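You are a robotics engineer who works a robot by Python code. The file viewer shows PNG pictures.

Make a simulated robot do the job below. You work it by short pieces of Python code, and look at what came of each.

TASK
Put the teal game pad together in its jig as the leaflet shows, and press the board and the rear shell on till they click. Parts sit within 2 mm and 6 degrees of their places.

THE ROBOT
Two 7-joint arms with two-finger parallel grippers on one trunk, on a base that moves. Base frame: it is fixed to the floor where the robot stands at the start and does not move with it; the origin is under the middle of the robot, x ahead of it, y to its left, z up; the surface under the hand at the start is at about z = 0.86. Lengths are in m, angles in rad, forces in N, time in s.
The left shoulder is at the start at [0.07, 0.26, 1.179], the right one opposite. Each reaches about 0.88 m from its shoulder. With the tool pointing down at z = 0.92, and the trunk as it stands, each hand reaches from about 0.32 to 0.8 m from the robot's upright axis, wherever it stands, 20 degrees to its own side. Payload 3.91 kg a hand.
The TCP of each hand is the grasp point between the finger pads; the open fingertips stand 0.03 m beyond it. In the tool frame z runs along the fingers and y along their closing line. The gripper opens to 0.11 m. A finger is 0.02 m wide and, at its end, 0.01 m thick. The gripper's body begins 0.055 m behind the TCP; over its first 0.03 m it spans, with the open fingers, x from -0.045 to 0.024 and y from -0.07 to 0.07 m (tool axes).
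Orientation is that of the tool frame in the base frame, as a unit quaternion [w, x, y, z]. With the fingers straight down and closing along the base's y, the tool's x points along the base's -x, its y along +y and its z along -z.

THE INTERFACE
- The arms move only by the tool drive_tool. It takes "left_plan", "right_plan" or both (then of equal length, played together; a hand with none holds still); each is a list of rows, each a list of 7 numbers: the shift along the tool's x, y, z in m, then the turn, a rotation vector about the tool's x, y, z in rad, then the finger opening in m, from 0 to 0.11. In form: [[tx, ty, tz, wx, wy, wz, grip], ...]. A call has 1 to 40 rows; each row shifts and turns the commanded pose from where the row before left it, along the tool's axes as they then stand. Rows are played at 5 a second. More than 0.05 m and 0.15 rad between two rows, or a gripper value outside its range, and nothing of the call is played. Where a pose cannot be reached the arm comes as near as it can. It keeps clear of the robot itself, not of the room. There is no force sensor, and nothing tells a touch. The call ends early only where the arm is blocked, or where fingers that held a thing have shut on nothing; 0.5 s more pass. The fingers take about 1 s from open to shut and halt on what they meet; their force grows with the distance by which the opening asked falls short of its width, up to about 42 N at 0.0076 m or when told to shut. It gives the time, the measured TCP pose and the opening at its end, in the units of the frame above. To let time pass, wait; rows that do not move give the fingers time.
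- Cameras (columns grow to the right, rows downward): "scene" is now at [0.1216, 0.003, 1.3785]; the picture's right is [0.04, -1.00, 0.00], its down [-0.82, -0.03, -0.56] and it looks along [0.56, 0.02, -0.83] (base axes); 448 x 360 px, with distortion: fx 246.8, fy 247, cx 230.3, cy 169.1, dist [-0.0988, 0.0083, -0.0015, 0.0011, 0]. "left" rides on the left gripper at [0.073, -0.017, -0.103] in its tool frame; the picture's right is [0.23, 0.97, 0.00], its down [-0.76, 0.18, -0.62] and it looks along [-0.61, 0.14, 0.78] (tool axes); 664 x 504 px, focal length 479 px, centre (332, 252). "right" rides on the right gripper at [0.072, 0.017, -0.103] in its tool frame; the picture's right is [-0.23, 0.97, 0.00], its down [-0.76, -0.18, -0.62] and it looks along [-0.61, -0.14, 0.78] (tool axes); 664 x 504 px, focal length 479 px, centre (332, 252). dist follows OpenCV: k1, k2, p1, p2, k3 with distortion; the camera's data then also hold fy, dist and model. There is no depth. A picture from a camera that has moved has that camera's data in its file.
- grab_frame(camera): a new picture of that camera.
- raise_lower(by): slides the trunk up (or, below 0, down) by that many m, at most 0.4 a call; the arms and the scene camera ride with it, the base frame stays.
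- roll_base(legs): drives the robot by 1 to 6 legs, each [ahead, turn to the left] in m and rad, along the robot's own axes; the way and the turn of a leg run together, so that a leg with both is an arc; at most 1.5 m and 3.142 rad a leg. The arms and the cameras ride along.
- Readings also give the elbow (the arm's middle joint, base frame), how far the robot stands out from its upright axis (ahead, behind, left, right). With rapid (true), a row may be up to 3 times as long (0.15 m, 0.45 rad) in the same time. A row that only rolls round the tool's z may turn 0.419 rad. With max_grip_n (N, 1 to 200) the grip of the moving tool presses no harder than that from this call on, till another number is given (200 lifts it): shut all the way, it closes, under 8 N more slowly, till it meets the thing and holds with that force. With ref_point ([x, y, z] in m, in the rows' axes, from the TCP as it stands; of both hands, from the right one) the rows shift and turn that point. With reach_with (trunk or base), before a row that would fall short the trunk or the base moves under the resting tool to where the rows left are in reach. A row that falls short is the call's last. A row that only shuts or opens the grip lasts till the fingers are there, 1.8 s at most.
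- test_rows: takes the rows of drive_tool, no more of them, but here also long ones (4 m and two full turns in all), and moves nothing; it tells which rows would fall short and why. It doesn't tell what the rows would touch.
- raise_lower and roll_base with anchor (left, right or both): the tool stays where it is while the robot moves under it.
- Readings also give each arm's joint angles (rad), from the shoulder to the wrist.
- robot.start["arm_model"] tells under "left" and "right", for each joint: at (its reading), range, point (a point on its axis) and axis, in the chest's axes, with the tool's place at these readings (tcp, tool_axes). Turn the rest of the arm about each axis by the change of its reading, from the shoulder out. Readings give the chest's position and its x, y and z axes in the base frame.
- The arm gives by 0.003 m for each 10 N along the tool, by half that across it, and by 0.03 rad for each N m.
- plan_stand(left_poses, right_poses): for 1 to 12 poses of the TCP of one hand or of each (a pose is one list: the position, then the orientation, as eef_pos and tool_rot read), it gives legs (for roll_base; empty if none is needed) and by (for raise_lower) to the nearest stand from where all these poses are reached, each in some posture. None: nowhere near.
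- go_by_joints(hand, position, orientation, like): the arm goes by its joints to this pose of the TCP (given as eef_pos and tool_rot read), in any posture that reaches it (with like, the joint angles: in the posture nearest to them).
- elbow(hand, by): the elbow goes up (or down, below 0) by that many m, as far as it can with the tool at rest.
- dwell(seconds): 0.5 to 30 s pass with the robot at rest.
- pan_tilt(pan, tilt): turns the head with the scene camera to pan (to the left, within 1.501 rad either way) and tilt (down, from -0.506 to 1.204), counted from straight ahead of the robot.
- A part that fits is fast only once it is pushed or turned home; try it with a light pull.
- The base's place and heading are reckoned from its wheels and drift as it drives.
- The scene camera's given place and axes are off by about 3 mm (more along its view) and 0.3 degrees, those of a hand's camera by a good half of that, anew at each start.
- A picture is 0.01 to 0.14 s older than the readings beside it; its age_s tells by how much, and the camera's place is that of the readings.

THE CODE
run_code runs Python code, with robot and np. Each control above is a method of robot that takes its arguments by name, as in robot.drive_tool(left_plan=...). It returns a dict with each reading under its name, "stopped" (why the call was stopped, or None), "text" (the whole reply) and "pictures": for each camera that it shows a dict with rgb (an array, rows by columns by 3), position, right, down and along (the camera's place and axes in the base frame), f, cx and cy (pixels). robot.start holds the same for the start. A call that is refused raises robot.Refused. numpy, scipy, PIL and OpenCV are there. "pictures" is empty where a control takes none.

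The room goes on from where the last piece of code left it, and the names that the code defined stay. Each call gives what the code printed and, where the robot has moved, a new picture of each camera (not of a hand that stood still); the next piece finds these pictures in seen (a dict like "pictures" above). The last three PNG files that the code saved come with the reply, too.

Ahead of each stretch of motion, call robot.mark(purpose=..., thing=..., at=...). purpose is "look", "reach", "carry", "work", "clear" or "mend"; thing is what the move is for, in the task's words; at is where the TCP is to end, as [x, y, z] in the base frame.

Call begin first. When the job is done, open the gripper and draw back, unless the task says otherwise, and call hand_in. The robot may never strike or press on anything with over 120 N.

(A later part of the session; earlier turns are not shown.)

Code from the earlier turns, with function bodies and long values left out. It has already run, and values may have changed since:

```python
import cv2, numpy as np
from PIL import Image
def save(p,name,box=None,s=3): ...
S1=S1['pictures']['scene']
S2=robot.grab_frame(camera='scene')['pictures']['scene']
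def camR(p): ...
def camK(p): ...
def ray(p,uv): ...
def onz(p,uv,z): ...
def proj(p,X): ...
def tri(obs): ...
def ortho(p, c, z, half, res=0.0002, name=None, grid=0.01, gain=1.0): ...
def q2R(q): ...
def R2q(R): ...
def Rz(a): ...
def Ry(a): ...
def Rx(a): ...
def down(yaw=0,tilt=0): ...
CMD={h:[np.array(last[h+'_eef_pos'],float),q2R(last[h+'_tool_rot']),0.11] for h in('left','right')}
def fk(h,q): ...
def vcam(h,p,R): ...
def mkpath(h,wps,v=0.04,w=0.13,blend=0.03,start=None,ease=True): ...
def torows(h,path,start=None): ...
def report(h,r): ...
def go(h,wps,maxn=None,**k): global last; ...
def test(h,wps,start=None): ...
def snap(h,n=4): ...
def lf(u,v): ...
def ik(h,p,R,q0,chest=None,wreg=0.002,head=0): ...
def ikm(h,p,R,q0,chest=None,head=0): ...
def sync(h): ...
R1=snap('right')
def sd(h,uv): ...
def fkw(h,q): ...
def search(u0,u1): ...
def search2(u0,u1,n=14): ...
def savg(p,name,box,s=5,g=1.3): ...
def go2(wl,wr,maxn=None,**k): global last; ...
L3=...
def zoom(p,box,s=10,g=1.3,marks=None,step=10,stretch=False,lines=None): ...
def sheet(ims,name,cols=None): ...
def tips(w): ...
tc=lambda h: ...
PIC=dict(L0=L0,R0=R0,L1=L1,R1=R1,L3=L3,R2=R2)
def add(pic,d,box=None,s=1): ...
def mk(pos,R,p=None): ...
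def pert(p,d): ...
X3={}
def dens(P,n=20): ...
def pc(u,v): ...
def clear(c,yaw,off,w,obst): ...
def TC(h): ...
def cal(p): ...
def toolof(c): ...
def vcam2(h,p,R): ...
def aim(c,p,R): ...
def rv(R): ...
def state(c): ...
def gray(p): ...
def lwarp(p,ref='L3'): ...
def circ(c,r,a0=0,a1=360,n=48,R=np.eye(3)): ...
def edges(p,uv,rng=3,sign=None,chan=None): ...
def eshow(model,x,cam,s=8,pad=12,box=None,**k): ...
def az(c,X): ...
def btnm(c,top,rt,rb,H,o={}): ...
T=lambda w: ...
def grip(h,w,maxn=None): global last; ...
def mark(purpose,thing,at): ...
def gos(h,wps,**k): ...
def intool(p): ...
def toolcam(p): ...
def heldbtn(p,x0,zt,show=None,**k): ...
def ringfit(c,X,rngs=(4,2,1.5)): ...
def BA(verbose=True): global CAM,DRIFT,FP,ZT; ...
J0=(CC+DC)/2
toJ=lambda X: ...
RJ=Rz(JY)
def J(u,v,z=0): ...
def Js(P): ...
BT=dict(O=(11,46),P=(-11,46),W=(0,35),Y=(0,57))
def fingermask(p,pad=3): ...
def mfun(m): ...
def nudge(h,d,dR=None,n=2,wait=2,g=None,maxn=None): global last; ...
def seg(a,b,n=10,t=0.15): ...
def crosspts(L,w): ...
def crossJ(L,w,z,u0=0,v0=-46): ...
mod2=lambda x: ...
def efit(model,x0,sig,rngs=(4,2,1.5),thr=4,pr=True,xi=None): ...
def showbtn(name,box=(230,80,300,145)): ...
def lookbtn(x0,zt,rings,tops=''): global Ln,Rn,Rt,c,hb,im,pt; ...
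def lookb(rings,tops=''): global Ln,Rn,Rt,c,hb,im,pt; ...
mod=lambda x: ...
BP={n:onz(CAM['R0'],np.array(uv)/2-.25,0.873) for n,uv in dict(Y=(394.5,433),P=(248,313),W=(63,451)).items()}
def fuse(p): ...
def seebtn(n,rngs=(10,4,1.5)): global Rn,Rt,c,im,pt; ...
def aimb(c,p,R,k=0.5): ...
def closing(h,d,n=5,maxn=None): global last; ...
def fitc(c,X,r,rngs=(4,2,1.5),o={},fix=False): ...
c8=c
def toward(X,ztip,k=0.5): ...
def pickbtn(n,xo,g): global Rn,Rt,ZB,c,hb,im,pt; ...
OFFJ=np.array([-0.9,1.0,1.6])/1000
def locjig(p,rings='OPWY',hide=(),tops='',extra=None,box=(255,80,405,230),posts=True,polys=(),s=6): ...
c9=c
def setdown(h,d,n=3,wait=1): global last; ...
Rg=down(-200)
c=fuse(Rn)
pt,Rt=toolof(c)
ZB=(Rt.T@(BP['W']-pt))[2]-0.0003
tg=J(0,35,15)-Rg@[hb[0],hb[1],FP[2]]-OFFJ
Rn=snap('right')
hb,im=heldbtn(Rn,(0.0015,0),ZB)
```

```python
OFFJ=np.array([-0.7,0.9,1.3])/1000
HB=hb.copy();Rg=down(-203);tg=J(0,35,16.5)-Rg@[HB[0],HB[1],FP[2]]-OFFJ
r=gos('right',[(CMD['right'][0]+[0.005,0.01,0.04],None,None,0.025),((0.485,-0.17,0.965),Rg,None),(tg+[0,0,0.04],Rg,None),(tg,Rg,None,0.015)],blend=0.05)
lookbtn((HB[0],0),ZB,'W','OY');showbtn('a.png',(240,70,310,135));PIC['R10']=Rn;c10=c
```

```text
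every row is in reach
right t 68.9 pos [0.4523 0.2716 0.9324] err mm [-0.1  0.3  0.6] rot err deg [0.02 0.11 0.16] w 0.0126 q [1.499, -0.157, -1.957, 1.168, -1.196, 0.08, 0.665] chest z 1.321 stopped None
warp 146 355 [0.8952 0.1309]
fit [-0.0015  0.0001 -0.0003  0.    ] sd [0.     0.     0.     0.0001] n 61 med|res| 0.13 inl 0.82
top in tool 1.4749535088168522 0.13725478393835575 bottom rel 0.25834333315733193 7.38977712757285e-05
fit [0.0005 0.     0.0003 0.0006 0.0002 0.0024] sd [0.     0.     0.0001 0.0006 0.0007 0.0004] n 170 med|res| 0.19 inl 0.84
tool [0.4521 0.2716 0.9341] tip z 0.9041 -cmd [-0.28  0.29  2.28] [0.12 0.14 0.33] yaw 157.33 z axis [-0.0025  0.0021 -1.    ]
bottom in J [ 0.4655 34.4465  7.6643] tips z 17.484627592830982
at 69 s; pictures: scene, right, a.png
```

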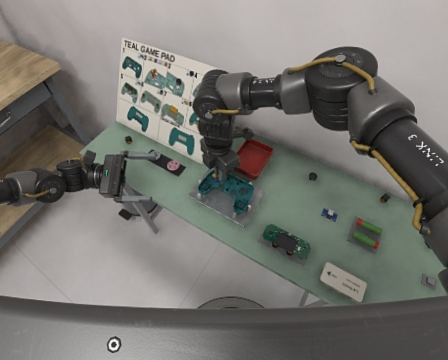

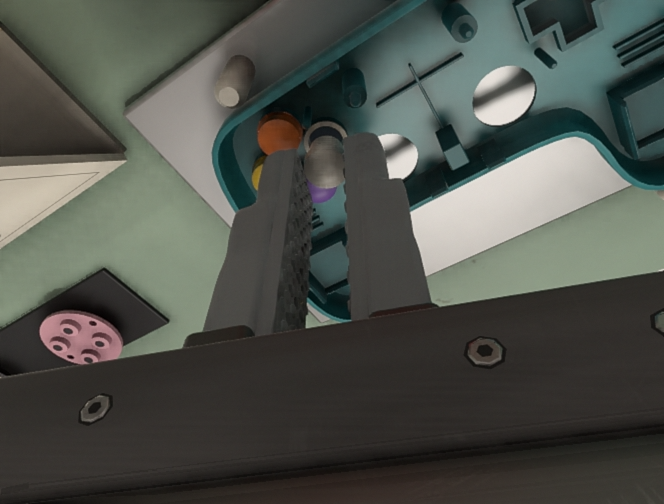

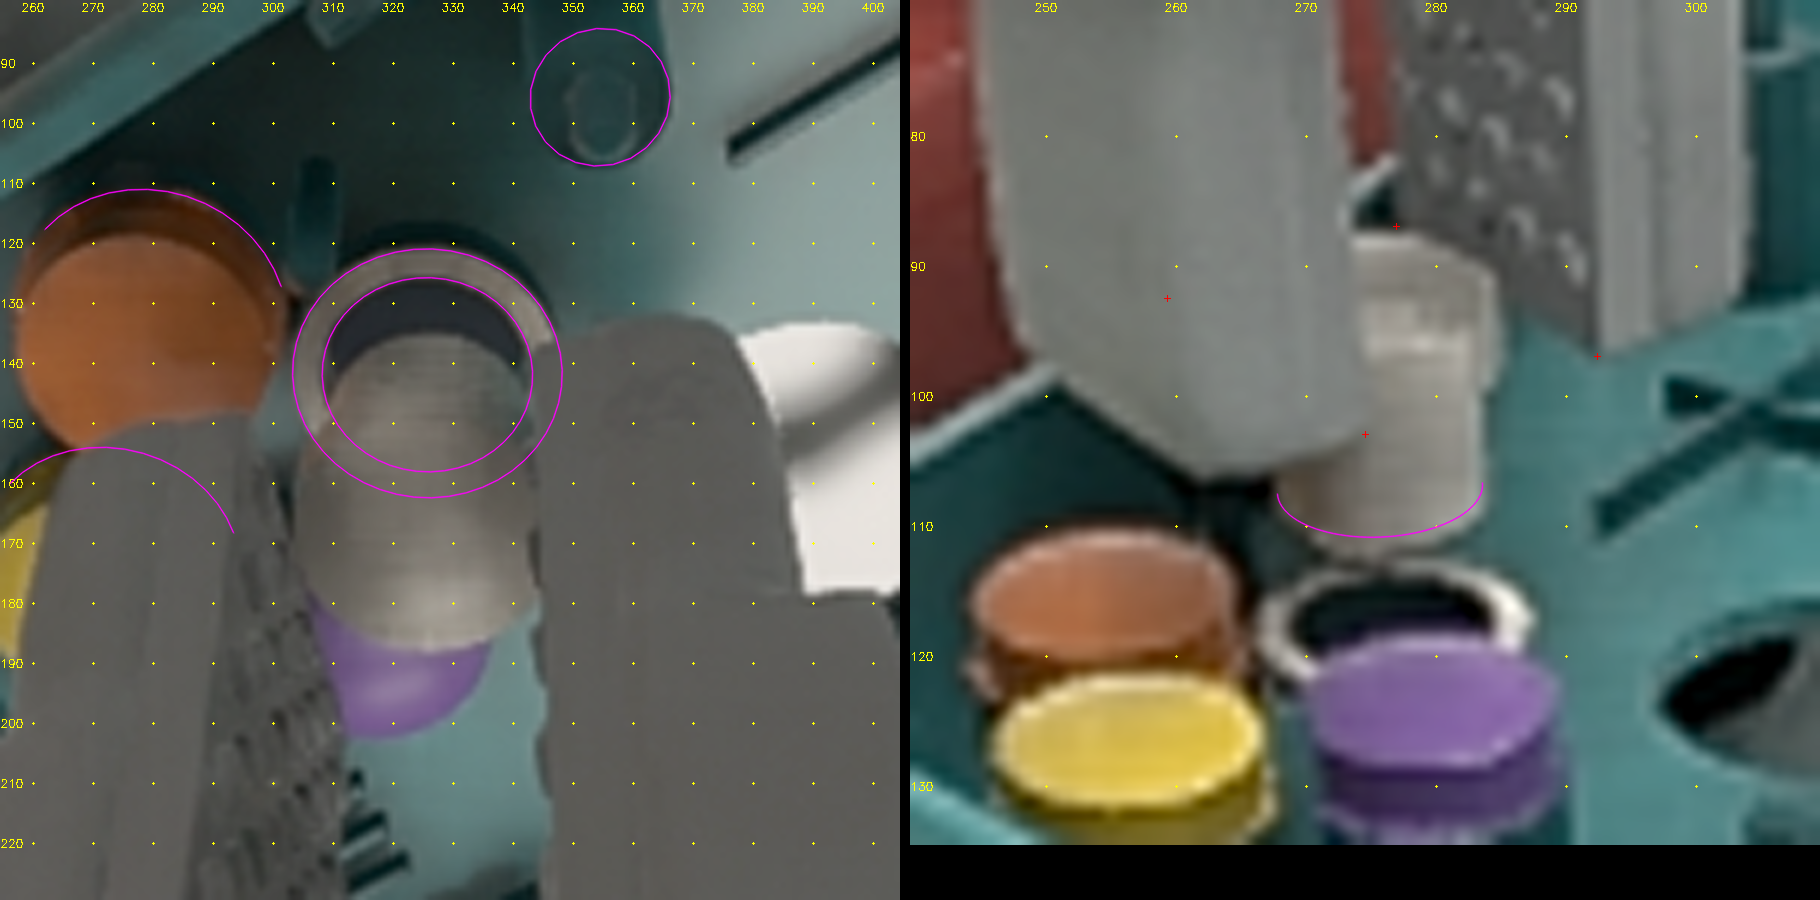

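```python
HB=hb.copy()
setdown('right',toward(J(0,35),9.3,0.4),n=3)
lookb('W','O');q=toJ(pt+Rt@hb);e=q[:2]-BT['W']
if np.linalg.norm(e)<0.6 or (q[2]<-0.3 and np.linalg.norm(e)<1.0):
    mark("clear","white button",CMD['right'][0]);grip('right',0.017);lookb('','OW')
showbtn('a.png',(240,80,310,145))
sheet([ortho(CAM[k],X3['dpad'][:2],0.8605,0.022,res=0.0001,gain=2.0) for k in('L0','R0','R1','L3')],'b.png')
```

```text
d [-0.1835  0.2135 -7.5939]
right t 70.0 pos [0.4524 0.2715 0.9252] err mm [ 0.2 -0.   1. ] rot err deg [0.02 0.11 0.27] w 0.0126 q [1.484, -0.162, -1.965, 1.154, -1.187, 0.073, 0.656] chest z 1.321 stopped None
warp 167 355 [0.7468 0.1023]
fit [-0.0001  0.0009 -0.0002  0.0011 -0.0004  0.0037] sd [0.     0.     0.0001 0.0007 0.0007 0.0005] n 139 med|res| 0.19 inl 0.88
tool [0.4515 0.2719 0.9262] tip z 0.8962 -cmd [-0.69  0.41  2.01] [0.13 0.17 0.38] yaw 157.38 z axis [-0.003   0.0022 -1.    ]
bottom in J [-0.1636 34.7534 -0.2068] tips z 9.61438997814068
right t 70.6 pos [0.4523 0.2719 0.9249] err mm [0.1 0.4 0.7] rot err deg [0.02 0.11 0.27] w 0.0171 q [1.484, -0.164, -1.967, 1.148, -1.187, 0.075, 0.654] chest z 1.321 stopped None
warp 178 355 [0.7731 0.0744]
fit [-0.0001  0.001  -0.0004  0.0008 -0.0002  0.0037] sd [0.     0.     0.0001 0.0007 0.0007 0.0005] n 148 med|res| 0.25 inl 0.82
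tool [0.4515 0.2724 0.9257] tip z 0.8957 -cmd [-0.74  0.91  1.5 ] [0.08 0.19 0.4 ] yaw 157.40 z axis [-0.0034  0.0014 -1.    ]
bottom in J [-0.2561 35.2163 -0.7141] tips z 9.107089532357172
at 71 s; pictures: scene, right, a.png, b.png
```

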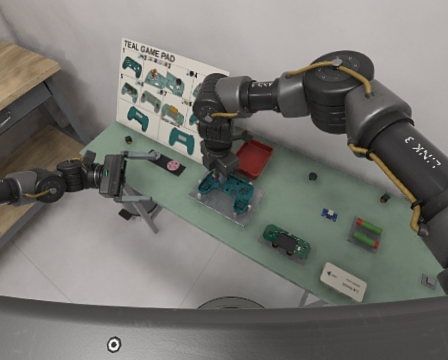

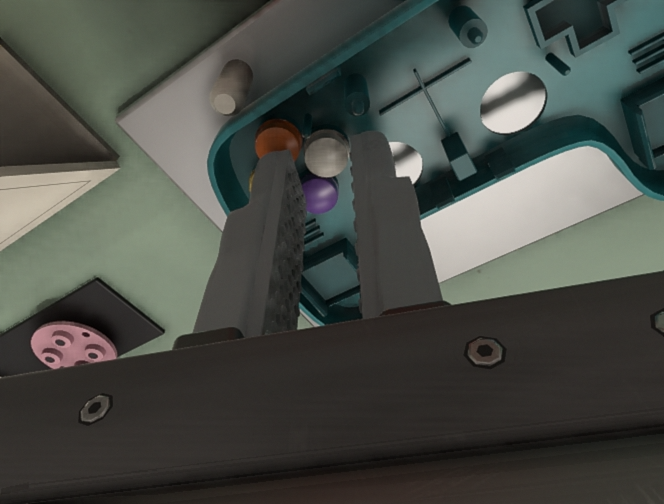

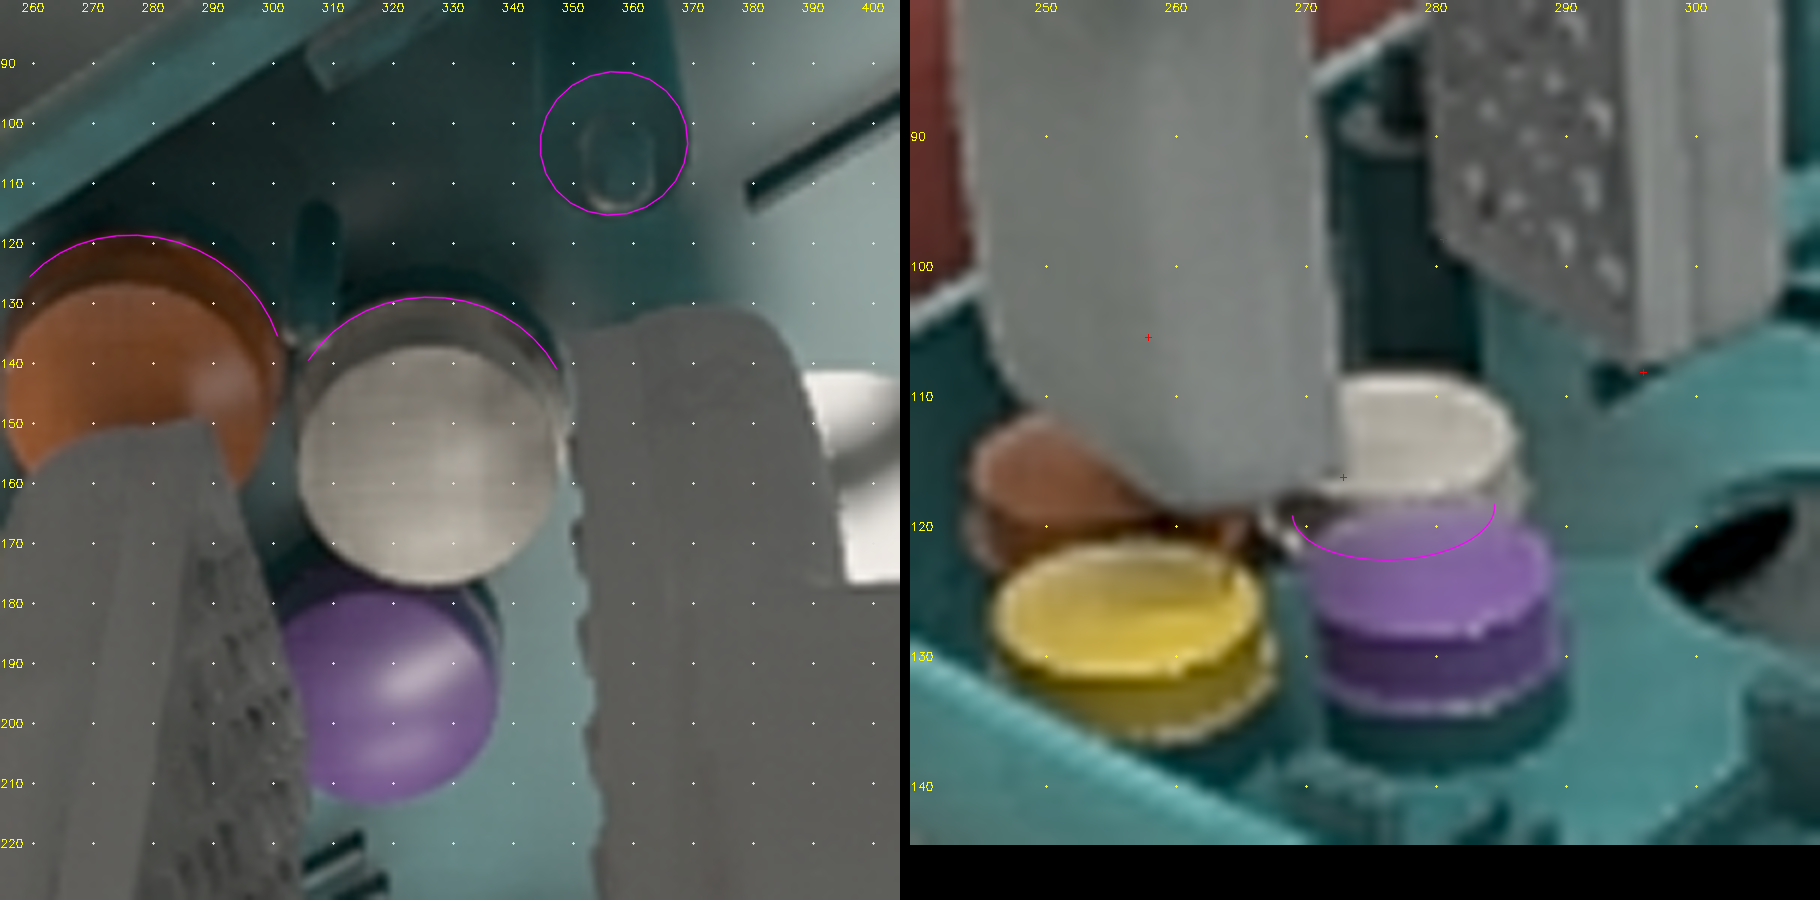

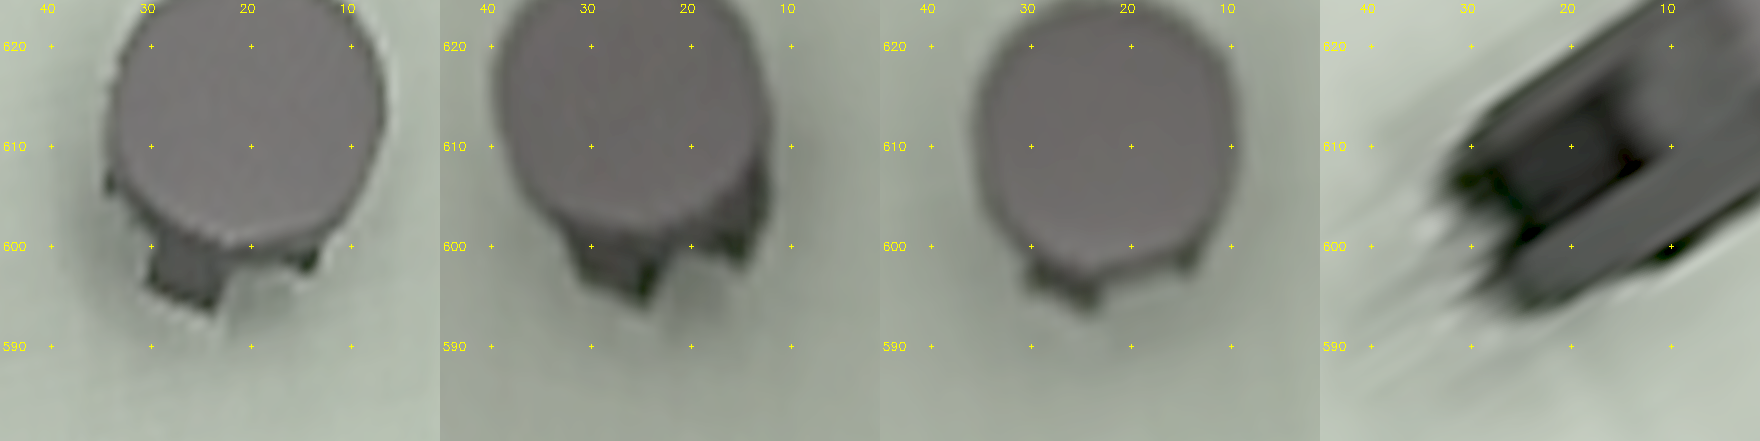

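```python
def Jcam(c): return mk(RJ.T@(c['position']-J0),RJ.T@camR(c),c)
ims=[ortho(Jcam(cc),(-0.025,0.04),0.0105,(0.056,0.045),res=0.000125,gain=1.7) for cc in(CAM['R5'],c8,c9,c10)]
sheet(ims[:2],'a.png');sheet(ims[2:],'b.png')
```

```text
at 71 s; pictures: a.png, b.png
```

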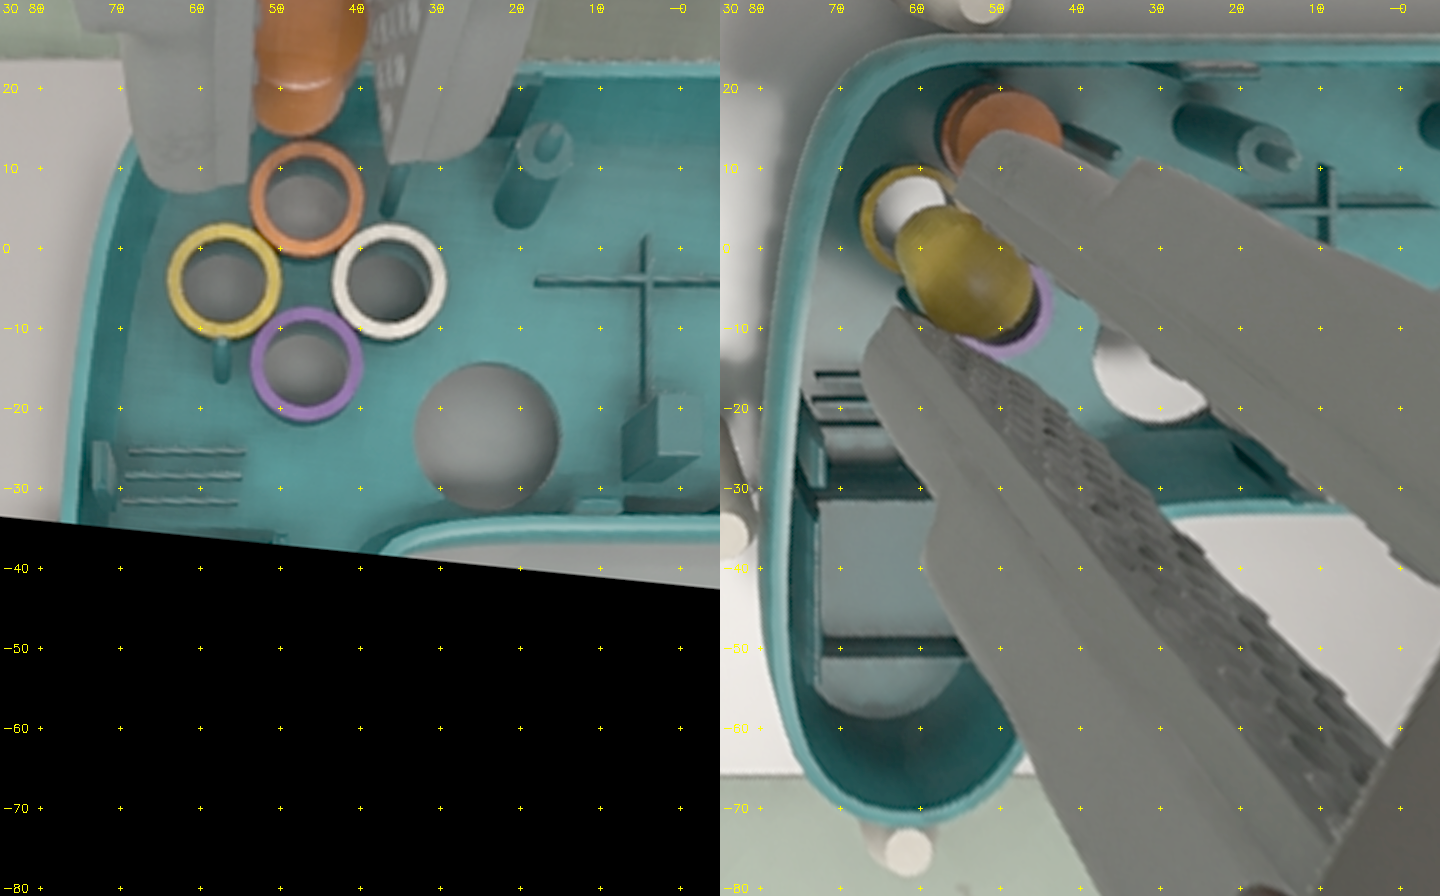

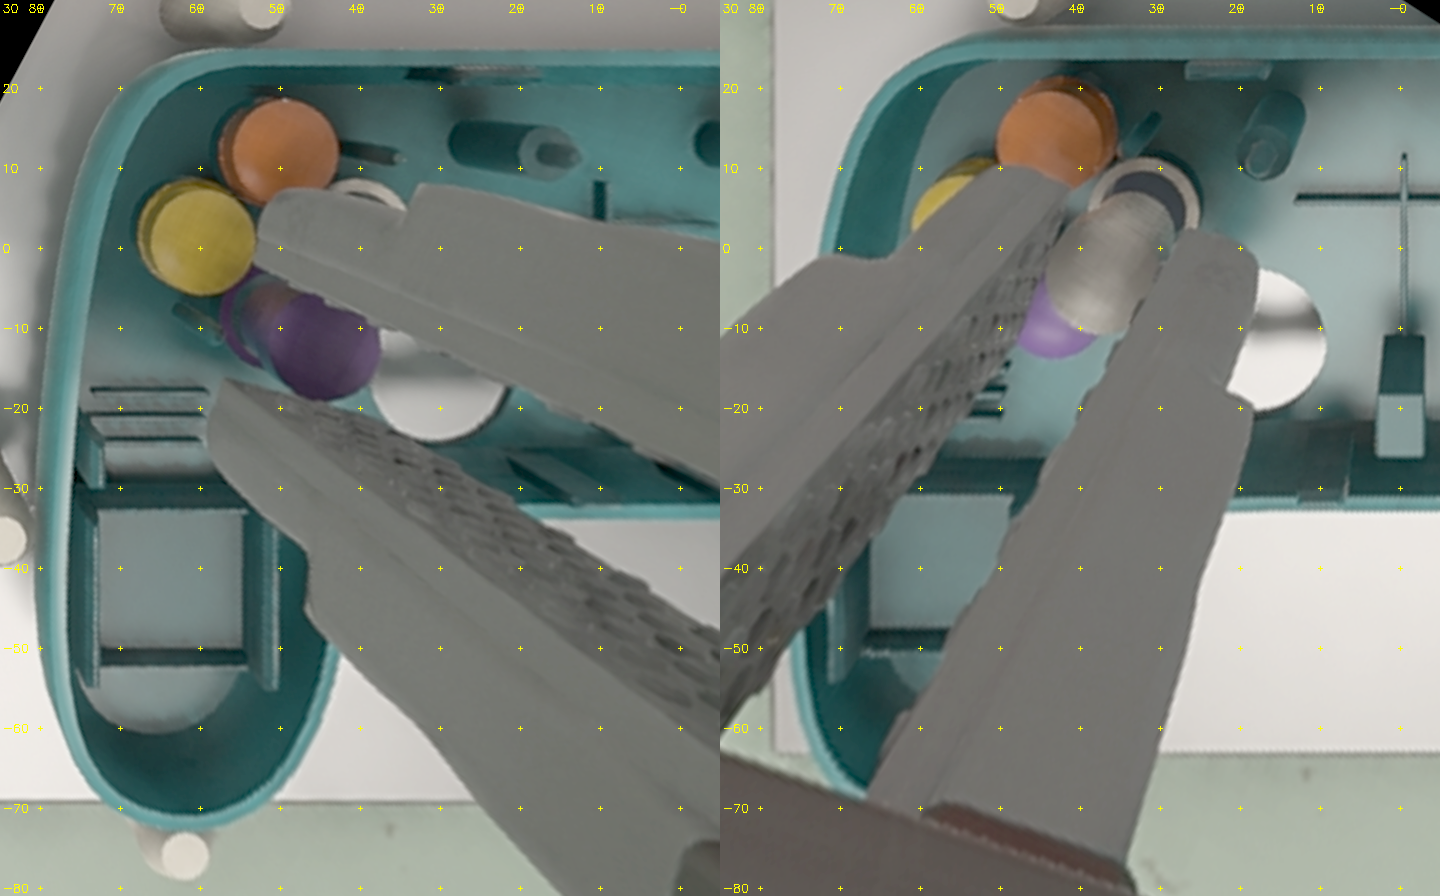

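```python
S4=snap('scene',8)
for uv in[(0,177.5),(100,201),(200,225),(300,249.5),(400,273)]: print(onz(CAM['R1'],uv,0.86))
lines=[proj(S4,np.linspace((x+0.04*0.5,0.5,0),(x+0.04*2.5,2.5,0),20)) for x in(0.67,0.77)]
sheet([zoom(S4,(0,0,200,200),s=5,stretch=True,step=20),zoom(S1,(0,0,200,200),s=5,stretch=True,step=20)],'a.png')
print(lines[0][::3].round(),lines[1][::3].round())
sheet([zoom(R1,(150,190,350,290),s=5,stretch=True,step=20),zoom(L3,(60,0,260,100),s=5,stretch=True,step=20),zoom(S4,(230,100,430,200),s=5,stretch=True,step=20),zoom(S2,(150,20,350,150),s=5,stretch=True,step=20)],'b.png',2)
```

```text
[ 0.6612 -0.3058  0.86  ]
[ 0.6658 -0.1793  0.86  ]
[ 0.6716 -0.0432  0.86  ]
[0.6788 0.1039 0.86  ]
[0.6846 0.2628 0.86  ]
[[212. 208.]
 [175. 188.]
 [142. 169.]
 [113. 153.]
 [ 87. 139.]
 [ 65. 126.]
 [ 46. 114.]] [[220. 197.]
 [183. 177.]
 [150. 160.]
 [121. 144.]
 [ 96. 131.]
 [ 73. 119.]
 [ 54. 108.]]
at 71 s; pictures: a.png, b.png
```

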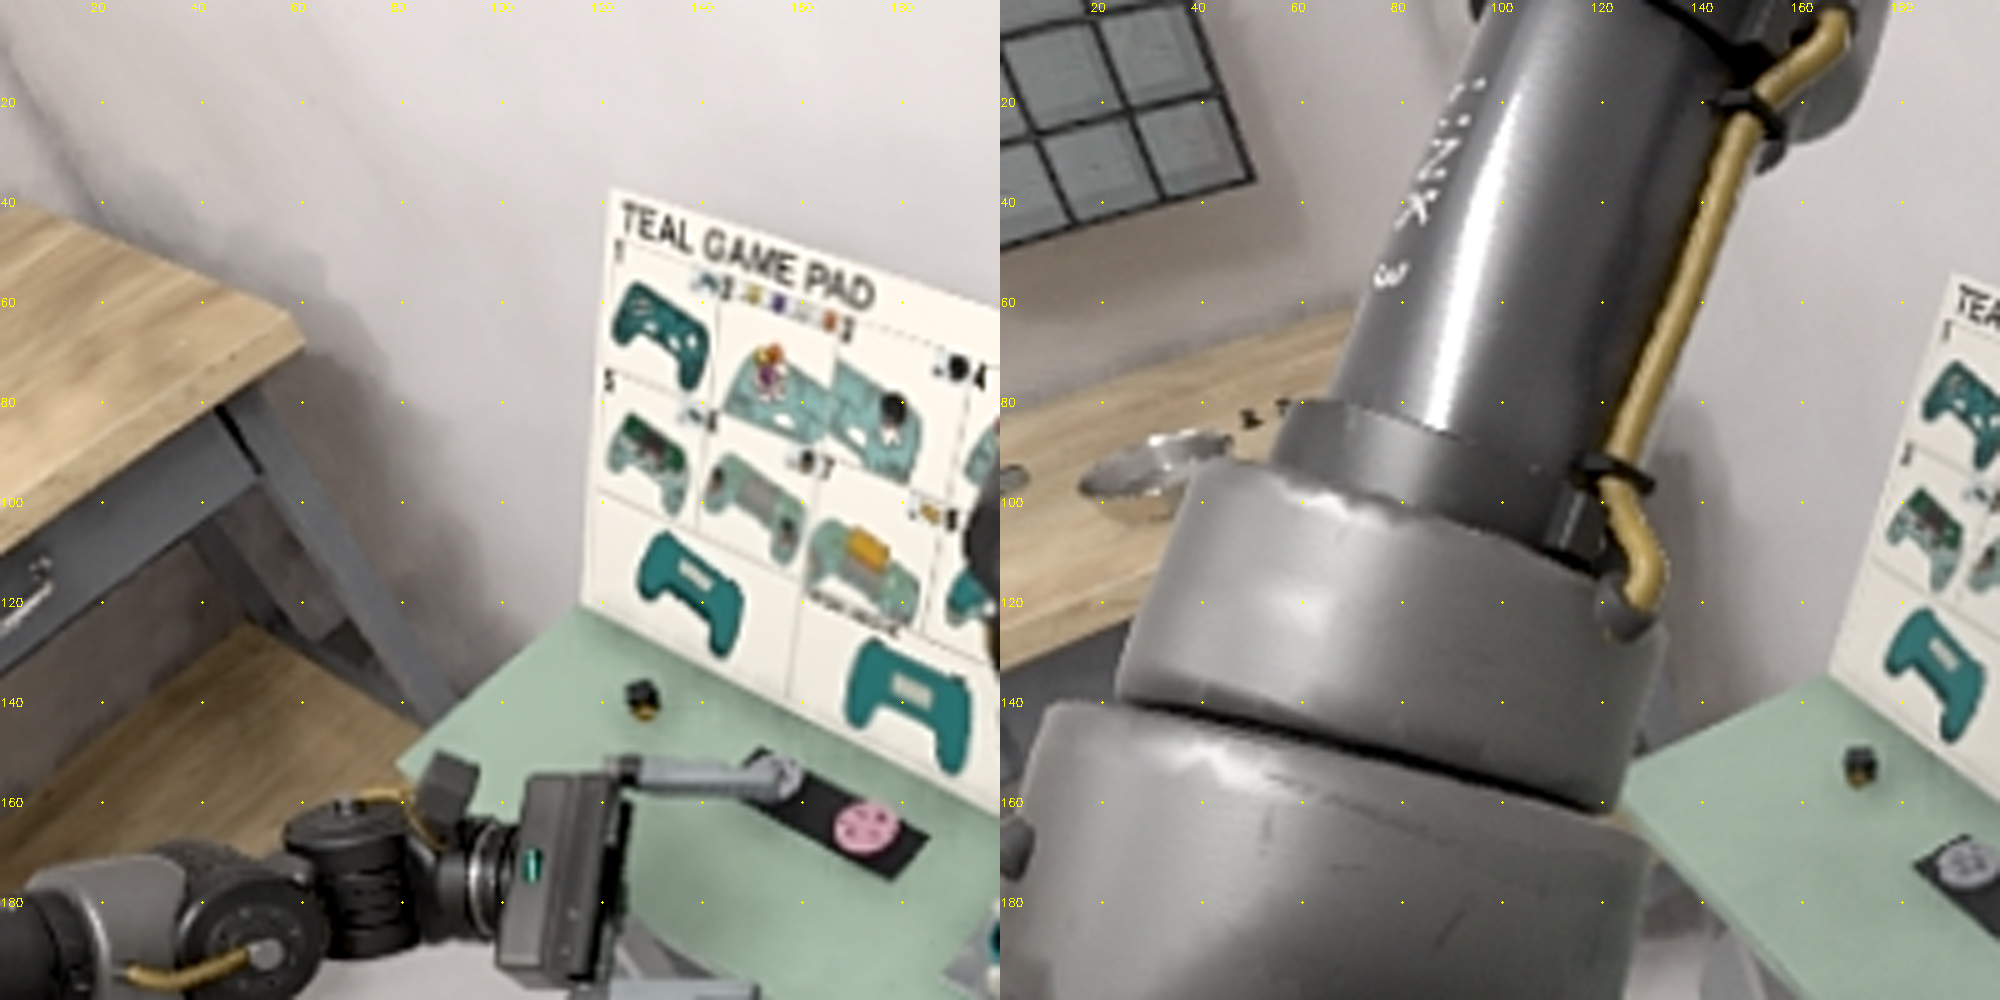

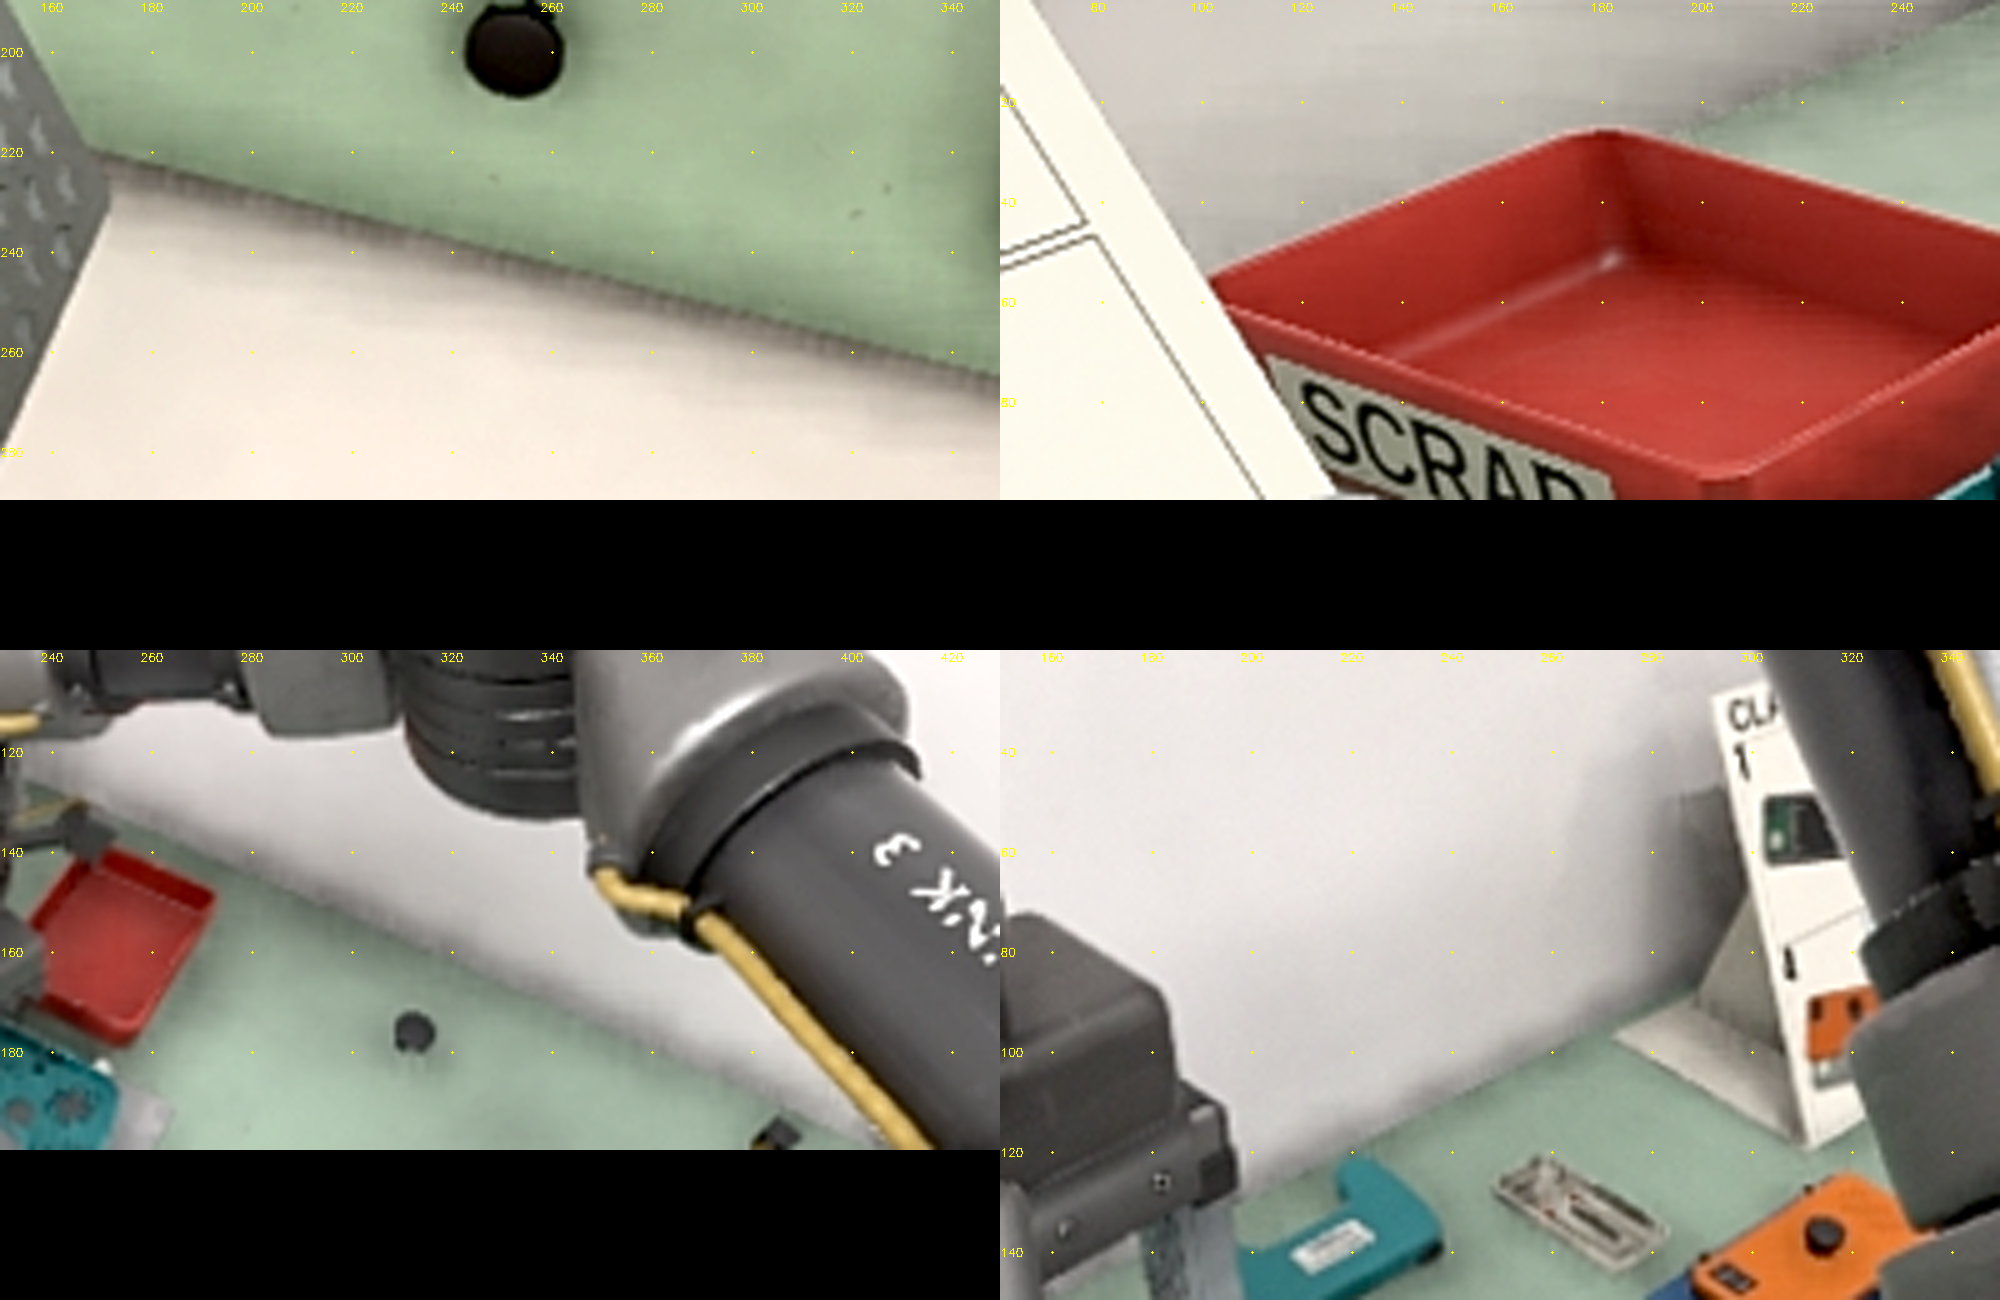

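```python
Rg=down(-11);tg=X3['dpad']+[0,0,0.052]+Rg@[0.001,0,0];p0=CMD['right'][0]
W=[(p0+[0,0,0.04],None,None,0.025),((0.52,0.14,0.97),down(-107),0.035),(np.r_[tg[:2]+[-0.01,0.005],0.96],Rg,0.042),(tg,Rg,0.042,0.02)]
t=test('right',W+[(tg-[0,0,0.025],down(-8),0.04)])
if 'every row' in t['text']:
    mark("reach","cross key (d-pad)",tg-[0,0,0.025])
    r=go('right',W,w=0.148)
    RD0=snap('right',8);cD0=fuse(RD0);state(cD0);Ln=lwarp(snap('left'))
    sheet([zoom(RD0,(265,80,395,200),s=8,g=2.0),zoom(Ln,(230,85,300,150),s=13)],'a.png');print(r['text'])
```

```text
every row is in reach
right t 76.6 pos [0.6012 0.0231 0.9264] err mm [-0.4 -0.2  1.9] rot err deg [0.14 0.22 0.09] w 0.0405 q [1.698, 0.438, -2.332, 1.599, -0.859, 0.101, -2.885] chest z 1.3166 stopped None
tool [0.6004 0.0229 0.927 ] tip z 0.8970 -cmd [-1.24 -0.41  2.47] [0.14 0.12 0.  ] yaw -10.99 z axis [-0.0021  0.0024 -1.    ]
warp 219 355 [0.8049 0.1168]
t: 76.6
left_eef_pos: [0.3172, 0.4359, 0.9669]
left_tool_rot: [0.27, 0.593, -0.439, 0.618]
left_gripper_width: 0.1101
left_joint angles: [1.025, 0.955, -1.831, 1.484, 0.19, 0.963, -2.388]
left_elbow: [-0.0161, 0.6151, 1.1842]
right_eef_pos: [0.6012, 0.0231, 0.9264]
right_tool_rot: [-0.002, 0.095, 0.995, 0.001]
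right_gripper_width: 0.0405
right_joint angles: [1.698, 0.438, -2.332, 1.599, -0.859, 0.101, -2.885]
right_elbow: [0.5608, -0.16, 1.3401]
right joints allow a turn about the tool's z of: [6.109, -0.175]
trunk travel left (down, up): [-0.829, 0.111]
robot x, y, heading: [-0.0001, 0.0009, 0.482]
stands out: [0.596, 0.284, 0.626, 0.482]
chest position: [0.0009, 0.0002, 1.3166]
chest axes: [[0.8846, 0.4663, -0.0002], [-0.4663, 0.8846, 0.0], [0.0002, 0.0001, 1.0]]
head pan, tilt: [0.0, 0.97]
at 77 s; pictures: scene, right
```

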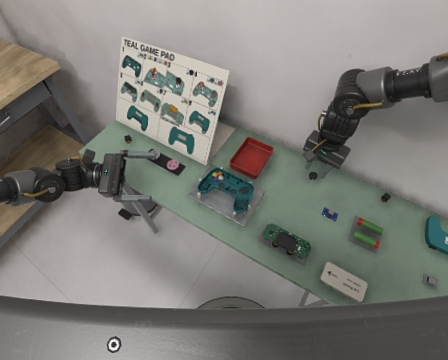

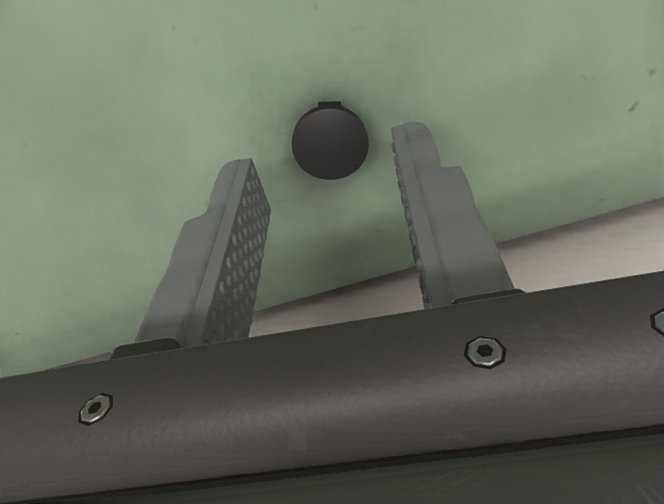

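```python
def sheet(ims,name,cols=None):
    cols=cols or len(ims);rows=[ims[i:i+cols] for i in range(0,len(ims),cols)]
    Wd=max(sum(i.shape[1] for i in r_) for r_ in rows);out=np.zeros((sum(max(i.shape[0] for i in r_) for r_ in rows),Wd,3),np.uint8);y=0
    for r_ in rows:
        x=0
        for i in r_: out[y:y+i.shape[0],x:x+i.shape[1]]=i;x+=i.shape[1]
        y+=max(i.shape[0] for i in r_)
    if max(out.shape)>1990: out=cv2.resize(out,None,fx=1990/max(out.shape),fy=1990/max(out.shape),interpolation=cv2.INTER_AREA)
    Image.fromarray(out).save(name)
def dpm(c,top,r_,ang,L=0.0113,w=0.004,H=0.0122,o={},arm=True):
    top=np.array(top);a=az(c,top);m=[(c,circ(top,r_,a+90,a+270,50),o),(c,circ(top,r_,a-50,a+50,20),dict(o,chan=(.33,.33,.33),sign=1))]
    if arm:
        R=Rz(ang);P=lambda x,y,z:top+R@[x,y,-z]
        m+=[(c,seg(P(-L,-w,H),P(-L,w,H),16,0.1),o),(c,seg(P(-L,-w,H),P(-L,-w,H-0.004),5,0.2),o),(c,seg(P(-L,w,H),P(-L,w,H-0.004),5,0.2),o)]
    return m
X=X3['dpad'];print(X)
mod=lambda x:dpm(cD0,[x[0],x[1],X[2]],x[2],0,arm=False)[:1]
x=efit(mod,[X[0],X[1],0.0135],[.003,.003,.001],rngs=(8,3,1.5))
mod=lambda x:dpm(cD0,[x[0],x[1],X[2]],x[2],x[3],x[4],x[5])
xd=efit(mod,[*x,-23,0.0113,0.004],[.003,.003,.001,5,.001,.001],rngs=(3,2,1.5));print(xd[2]*1000,xd[4:]*1000)
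sheet([eshow(mod,xd,cD0,s=9,g=2),zoom(Ln,(230,85,300,150),s=13)],'a.png')
```

```text
[0.6026 0.0231 0.8725]
fit [0.6038 0.0223 0.0135] sd [0.0001 0.     0.    ] n 50 med|res| 0.05 inl 1.00
fit [  0.6037   0.0223   0.0135 -23.0416   0.0113   0.004 ] sd [0.     0.     0.     0.2081 0.     0.    ] n 92 med|res| 0.04 inl 1.00
13.533091678815216 [11.3372  4.0137]
at 77 s; pictures: a.png
```

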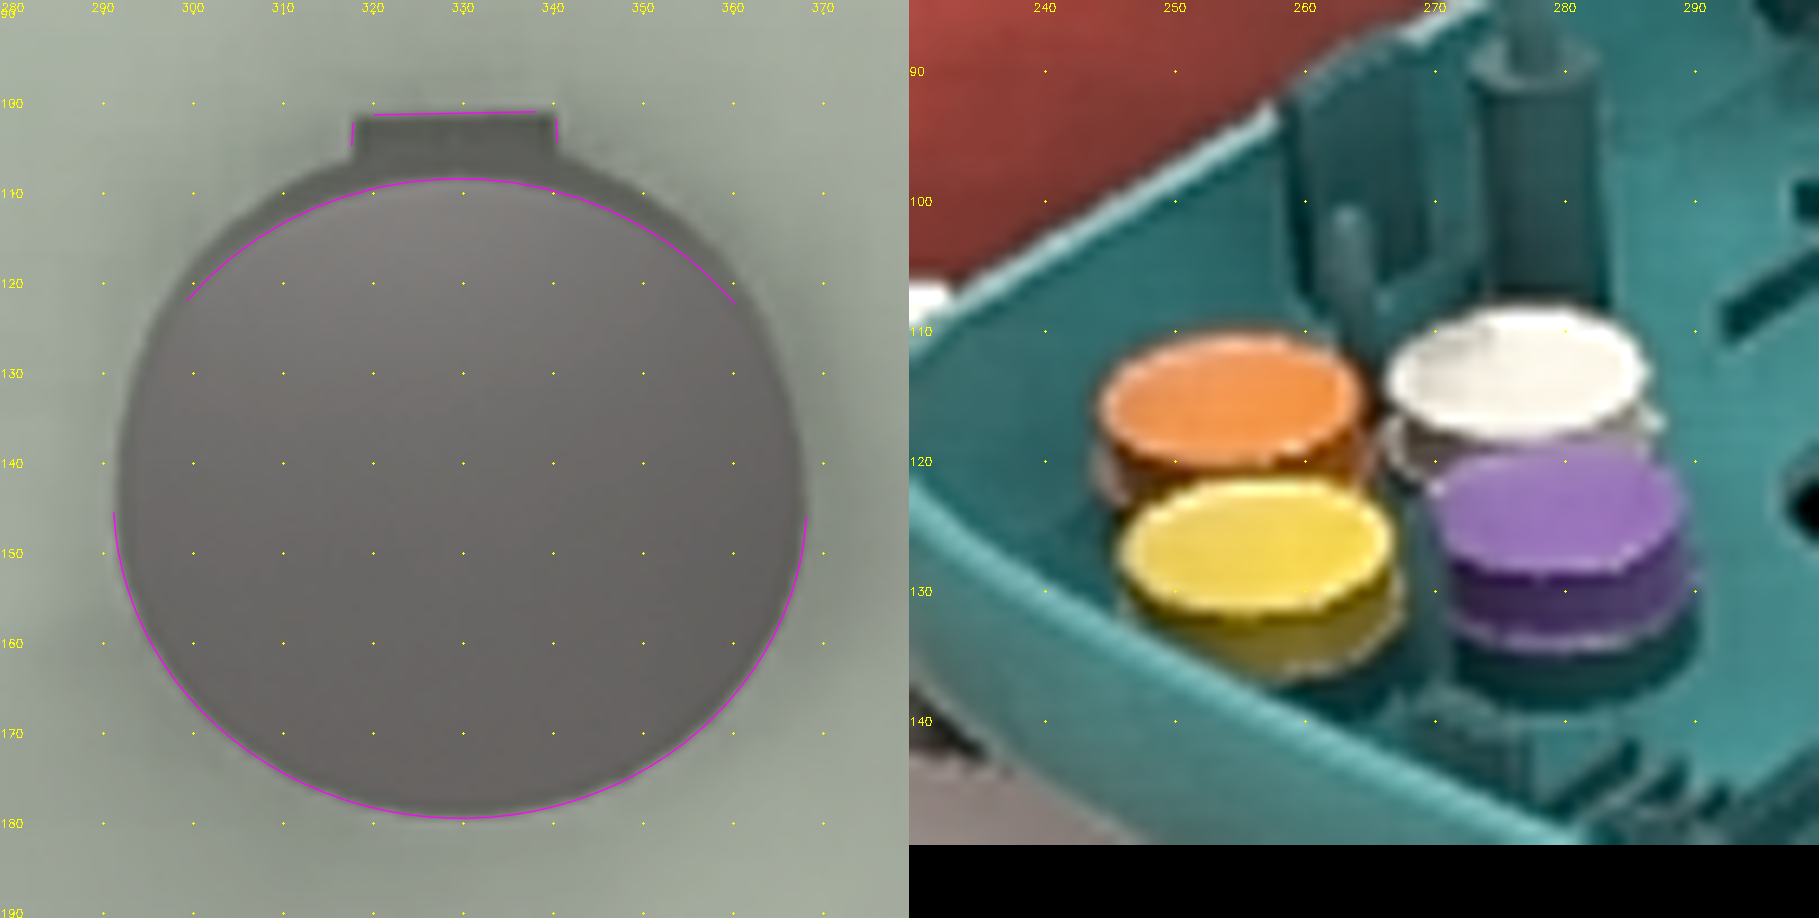

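```python
DP=np.r_[xd[:2],X[2]];tg=DP-Rg@[0.001,0,FP[2]-0.0026]
go('right',[(tg-np.array([-0.5,0,1.2])/1000,Rg,0.036,0.012)])
def seedp():
    global Rn,c,pt,Rt,Ln,xd,im
    Rn=snap('right',8);c=fuse(Rn);state(c);pt,Rt=toolof(c);Ln=lwarp(snap('left'));o=dict(mask=mfun(fingermask(Rn,2)))
    mod=lambda x:dpm(c,x[:3],0.01352,x[3],0.01133,0.004,o=o)
    xd=efit(mod,[*DP,-23],[.002,.002,.0006,3],rngs=(5,2,1.5));print('in tool',Rt.T@(xd[:3]-pt)*1000)
    im=[eshow(mod,xd,c,s=7,g=2),zoom(Ln,(262,0,322,35),s=16,marks=proj(Ln,pt+T(Rn['w'])@Rt.T),lines=[proj(Ln,circ(xd[:3],0.0135))])]
seedp();sheet(im,'a.png')
```

```text
right t 77.7 pos [0.6046 0.0229 0.9013] err mm [-0.6  0.8  2.4] rot err deg [ 0.02  0.23 -0.02] w 0.037 q [1.644, 0.424, -2.342, 1.541, -0.831, 0.091, -2.913] chest z 1.3166 stopped None
tool [0.6045 0.0227 0.9023] tip z 0.8723 -cmd [-0.7   0.56  3.38] [ 0.    0.08 -0.03] yaw -11.03 z axis [-0.0014  0.     -1.    ]
warp 236 355 [0.8383 0.0703]
fit [  0.6045   0.0232   0.8733 -23.1341] sd [0.0001 0.     0.0001 0.1904] n 92 med|res| 0.07 inl 1.00
in tool [ 0.0955  0.5267 29.0072]
at 78 s; pictures: scene, right, a.png
```

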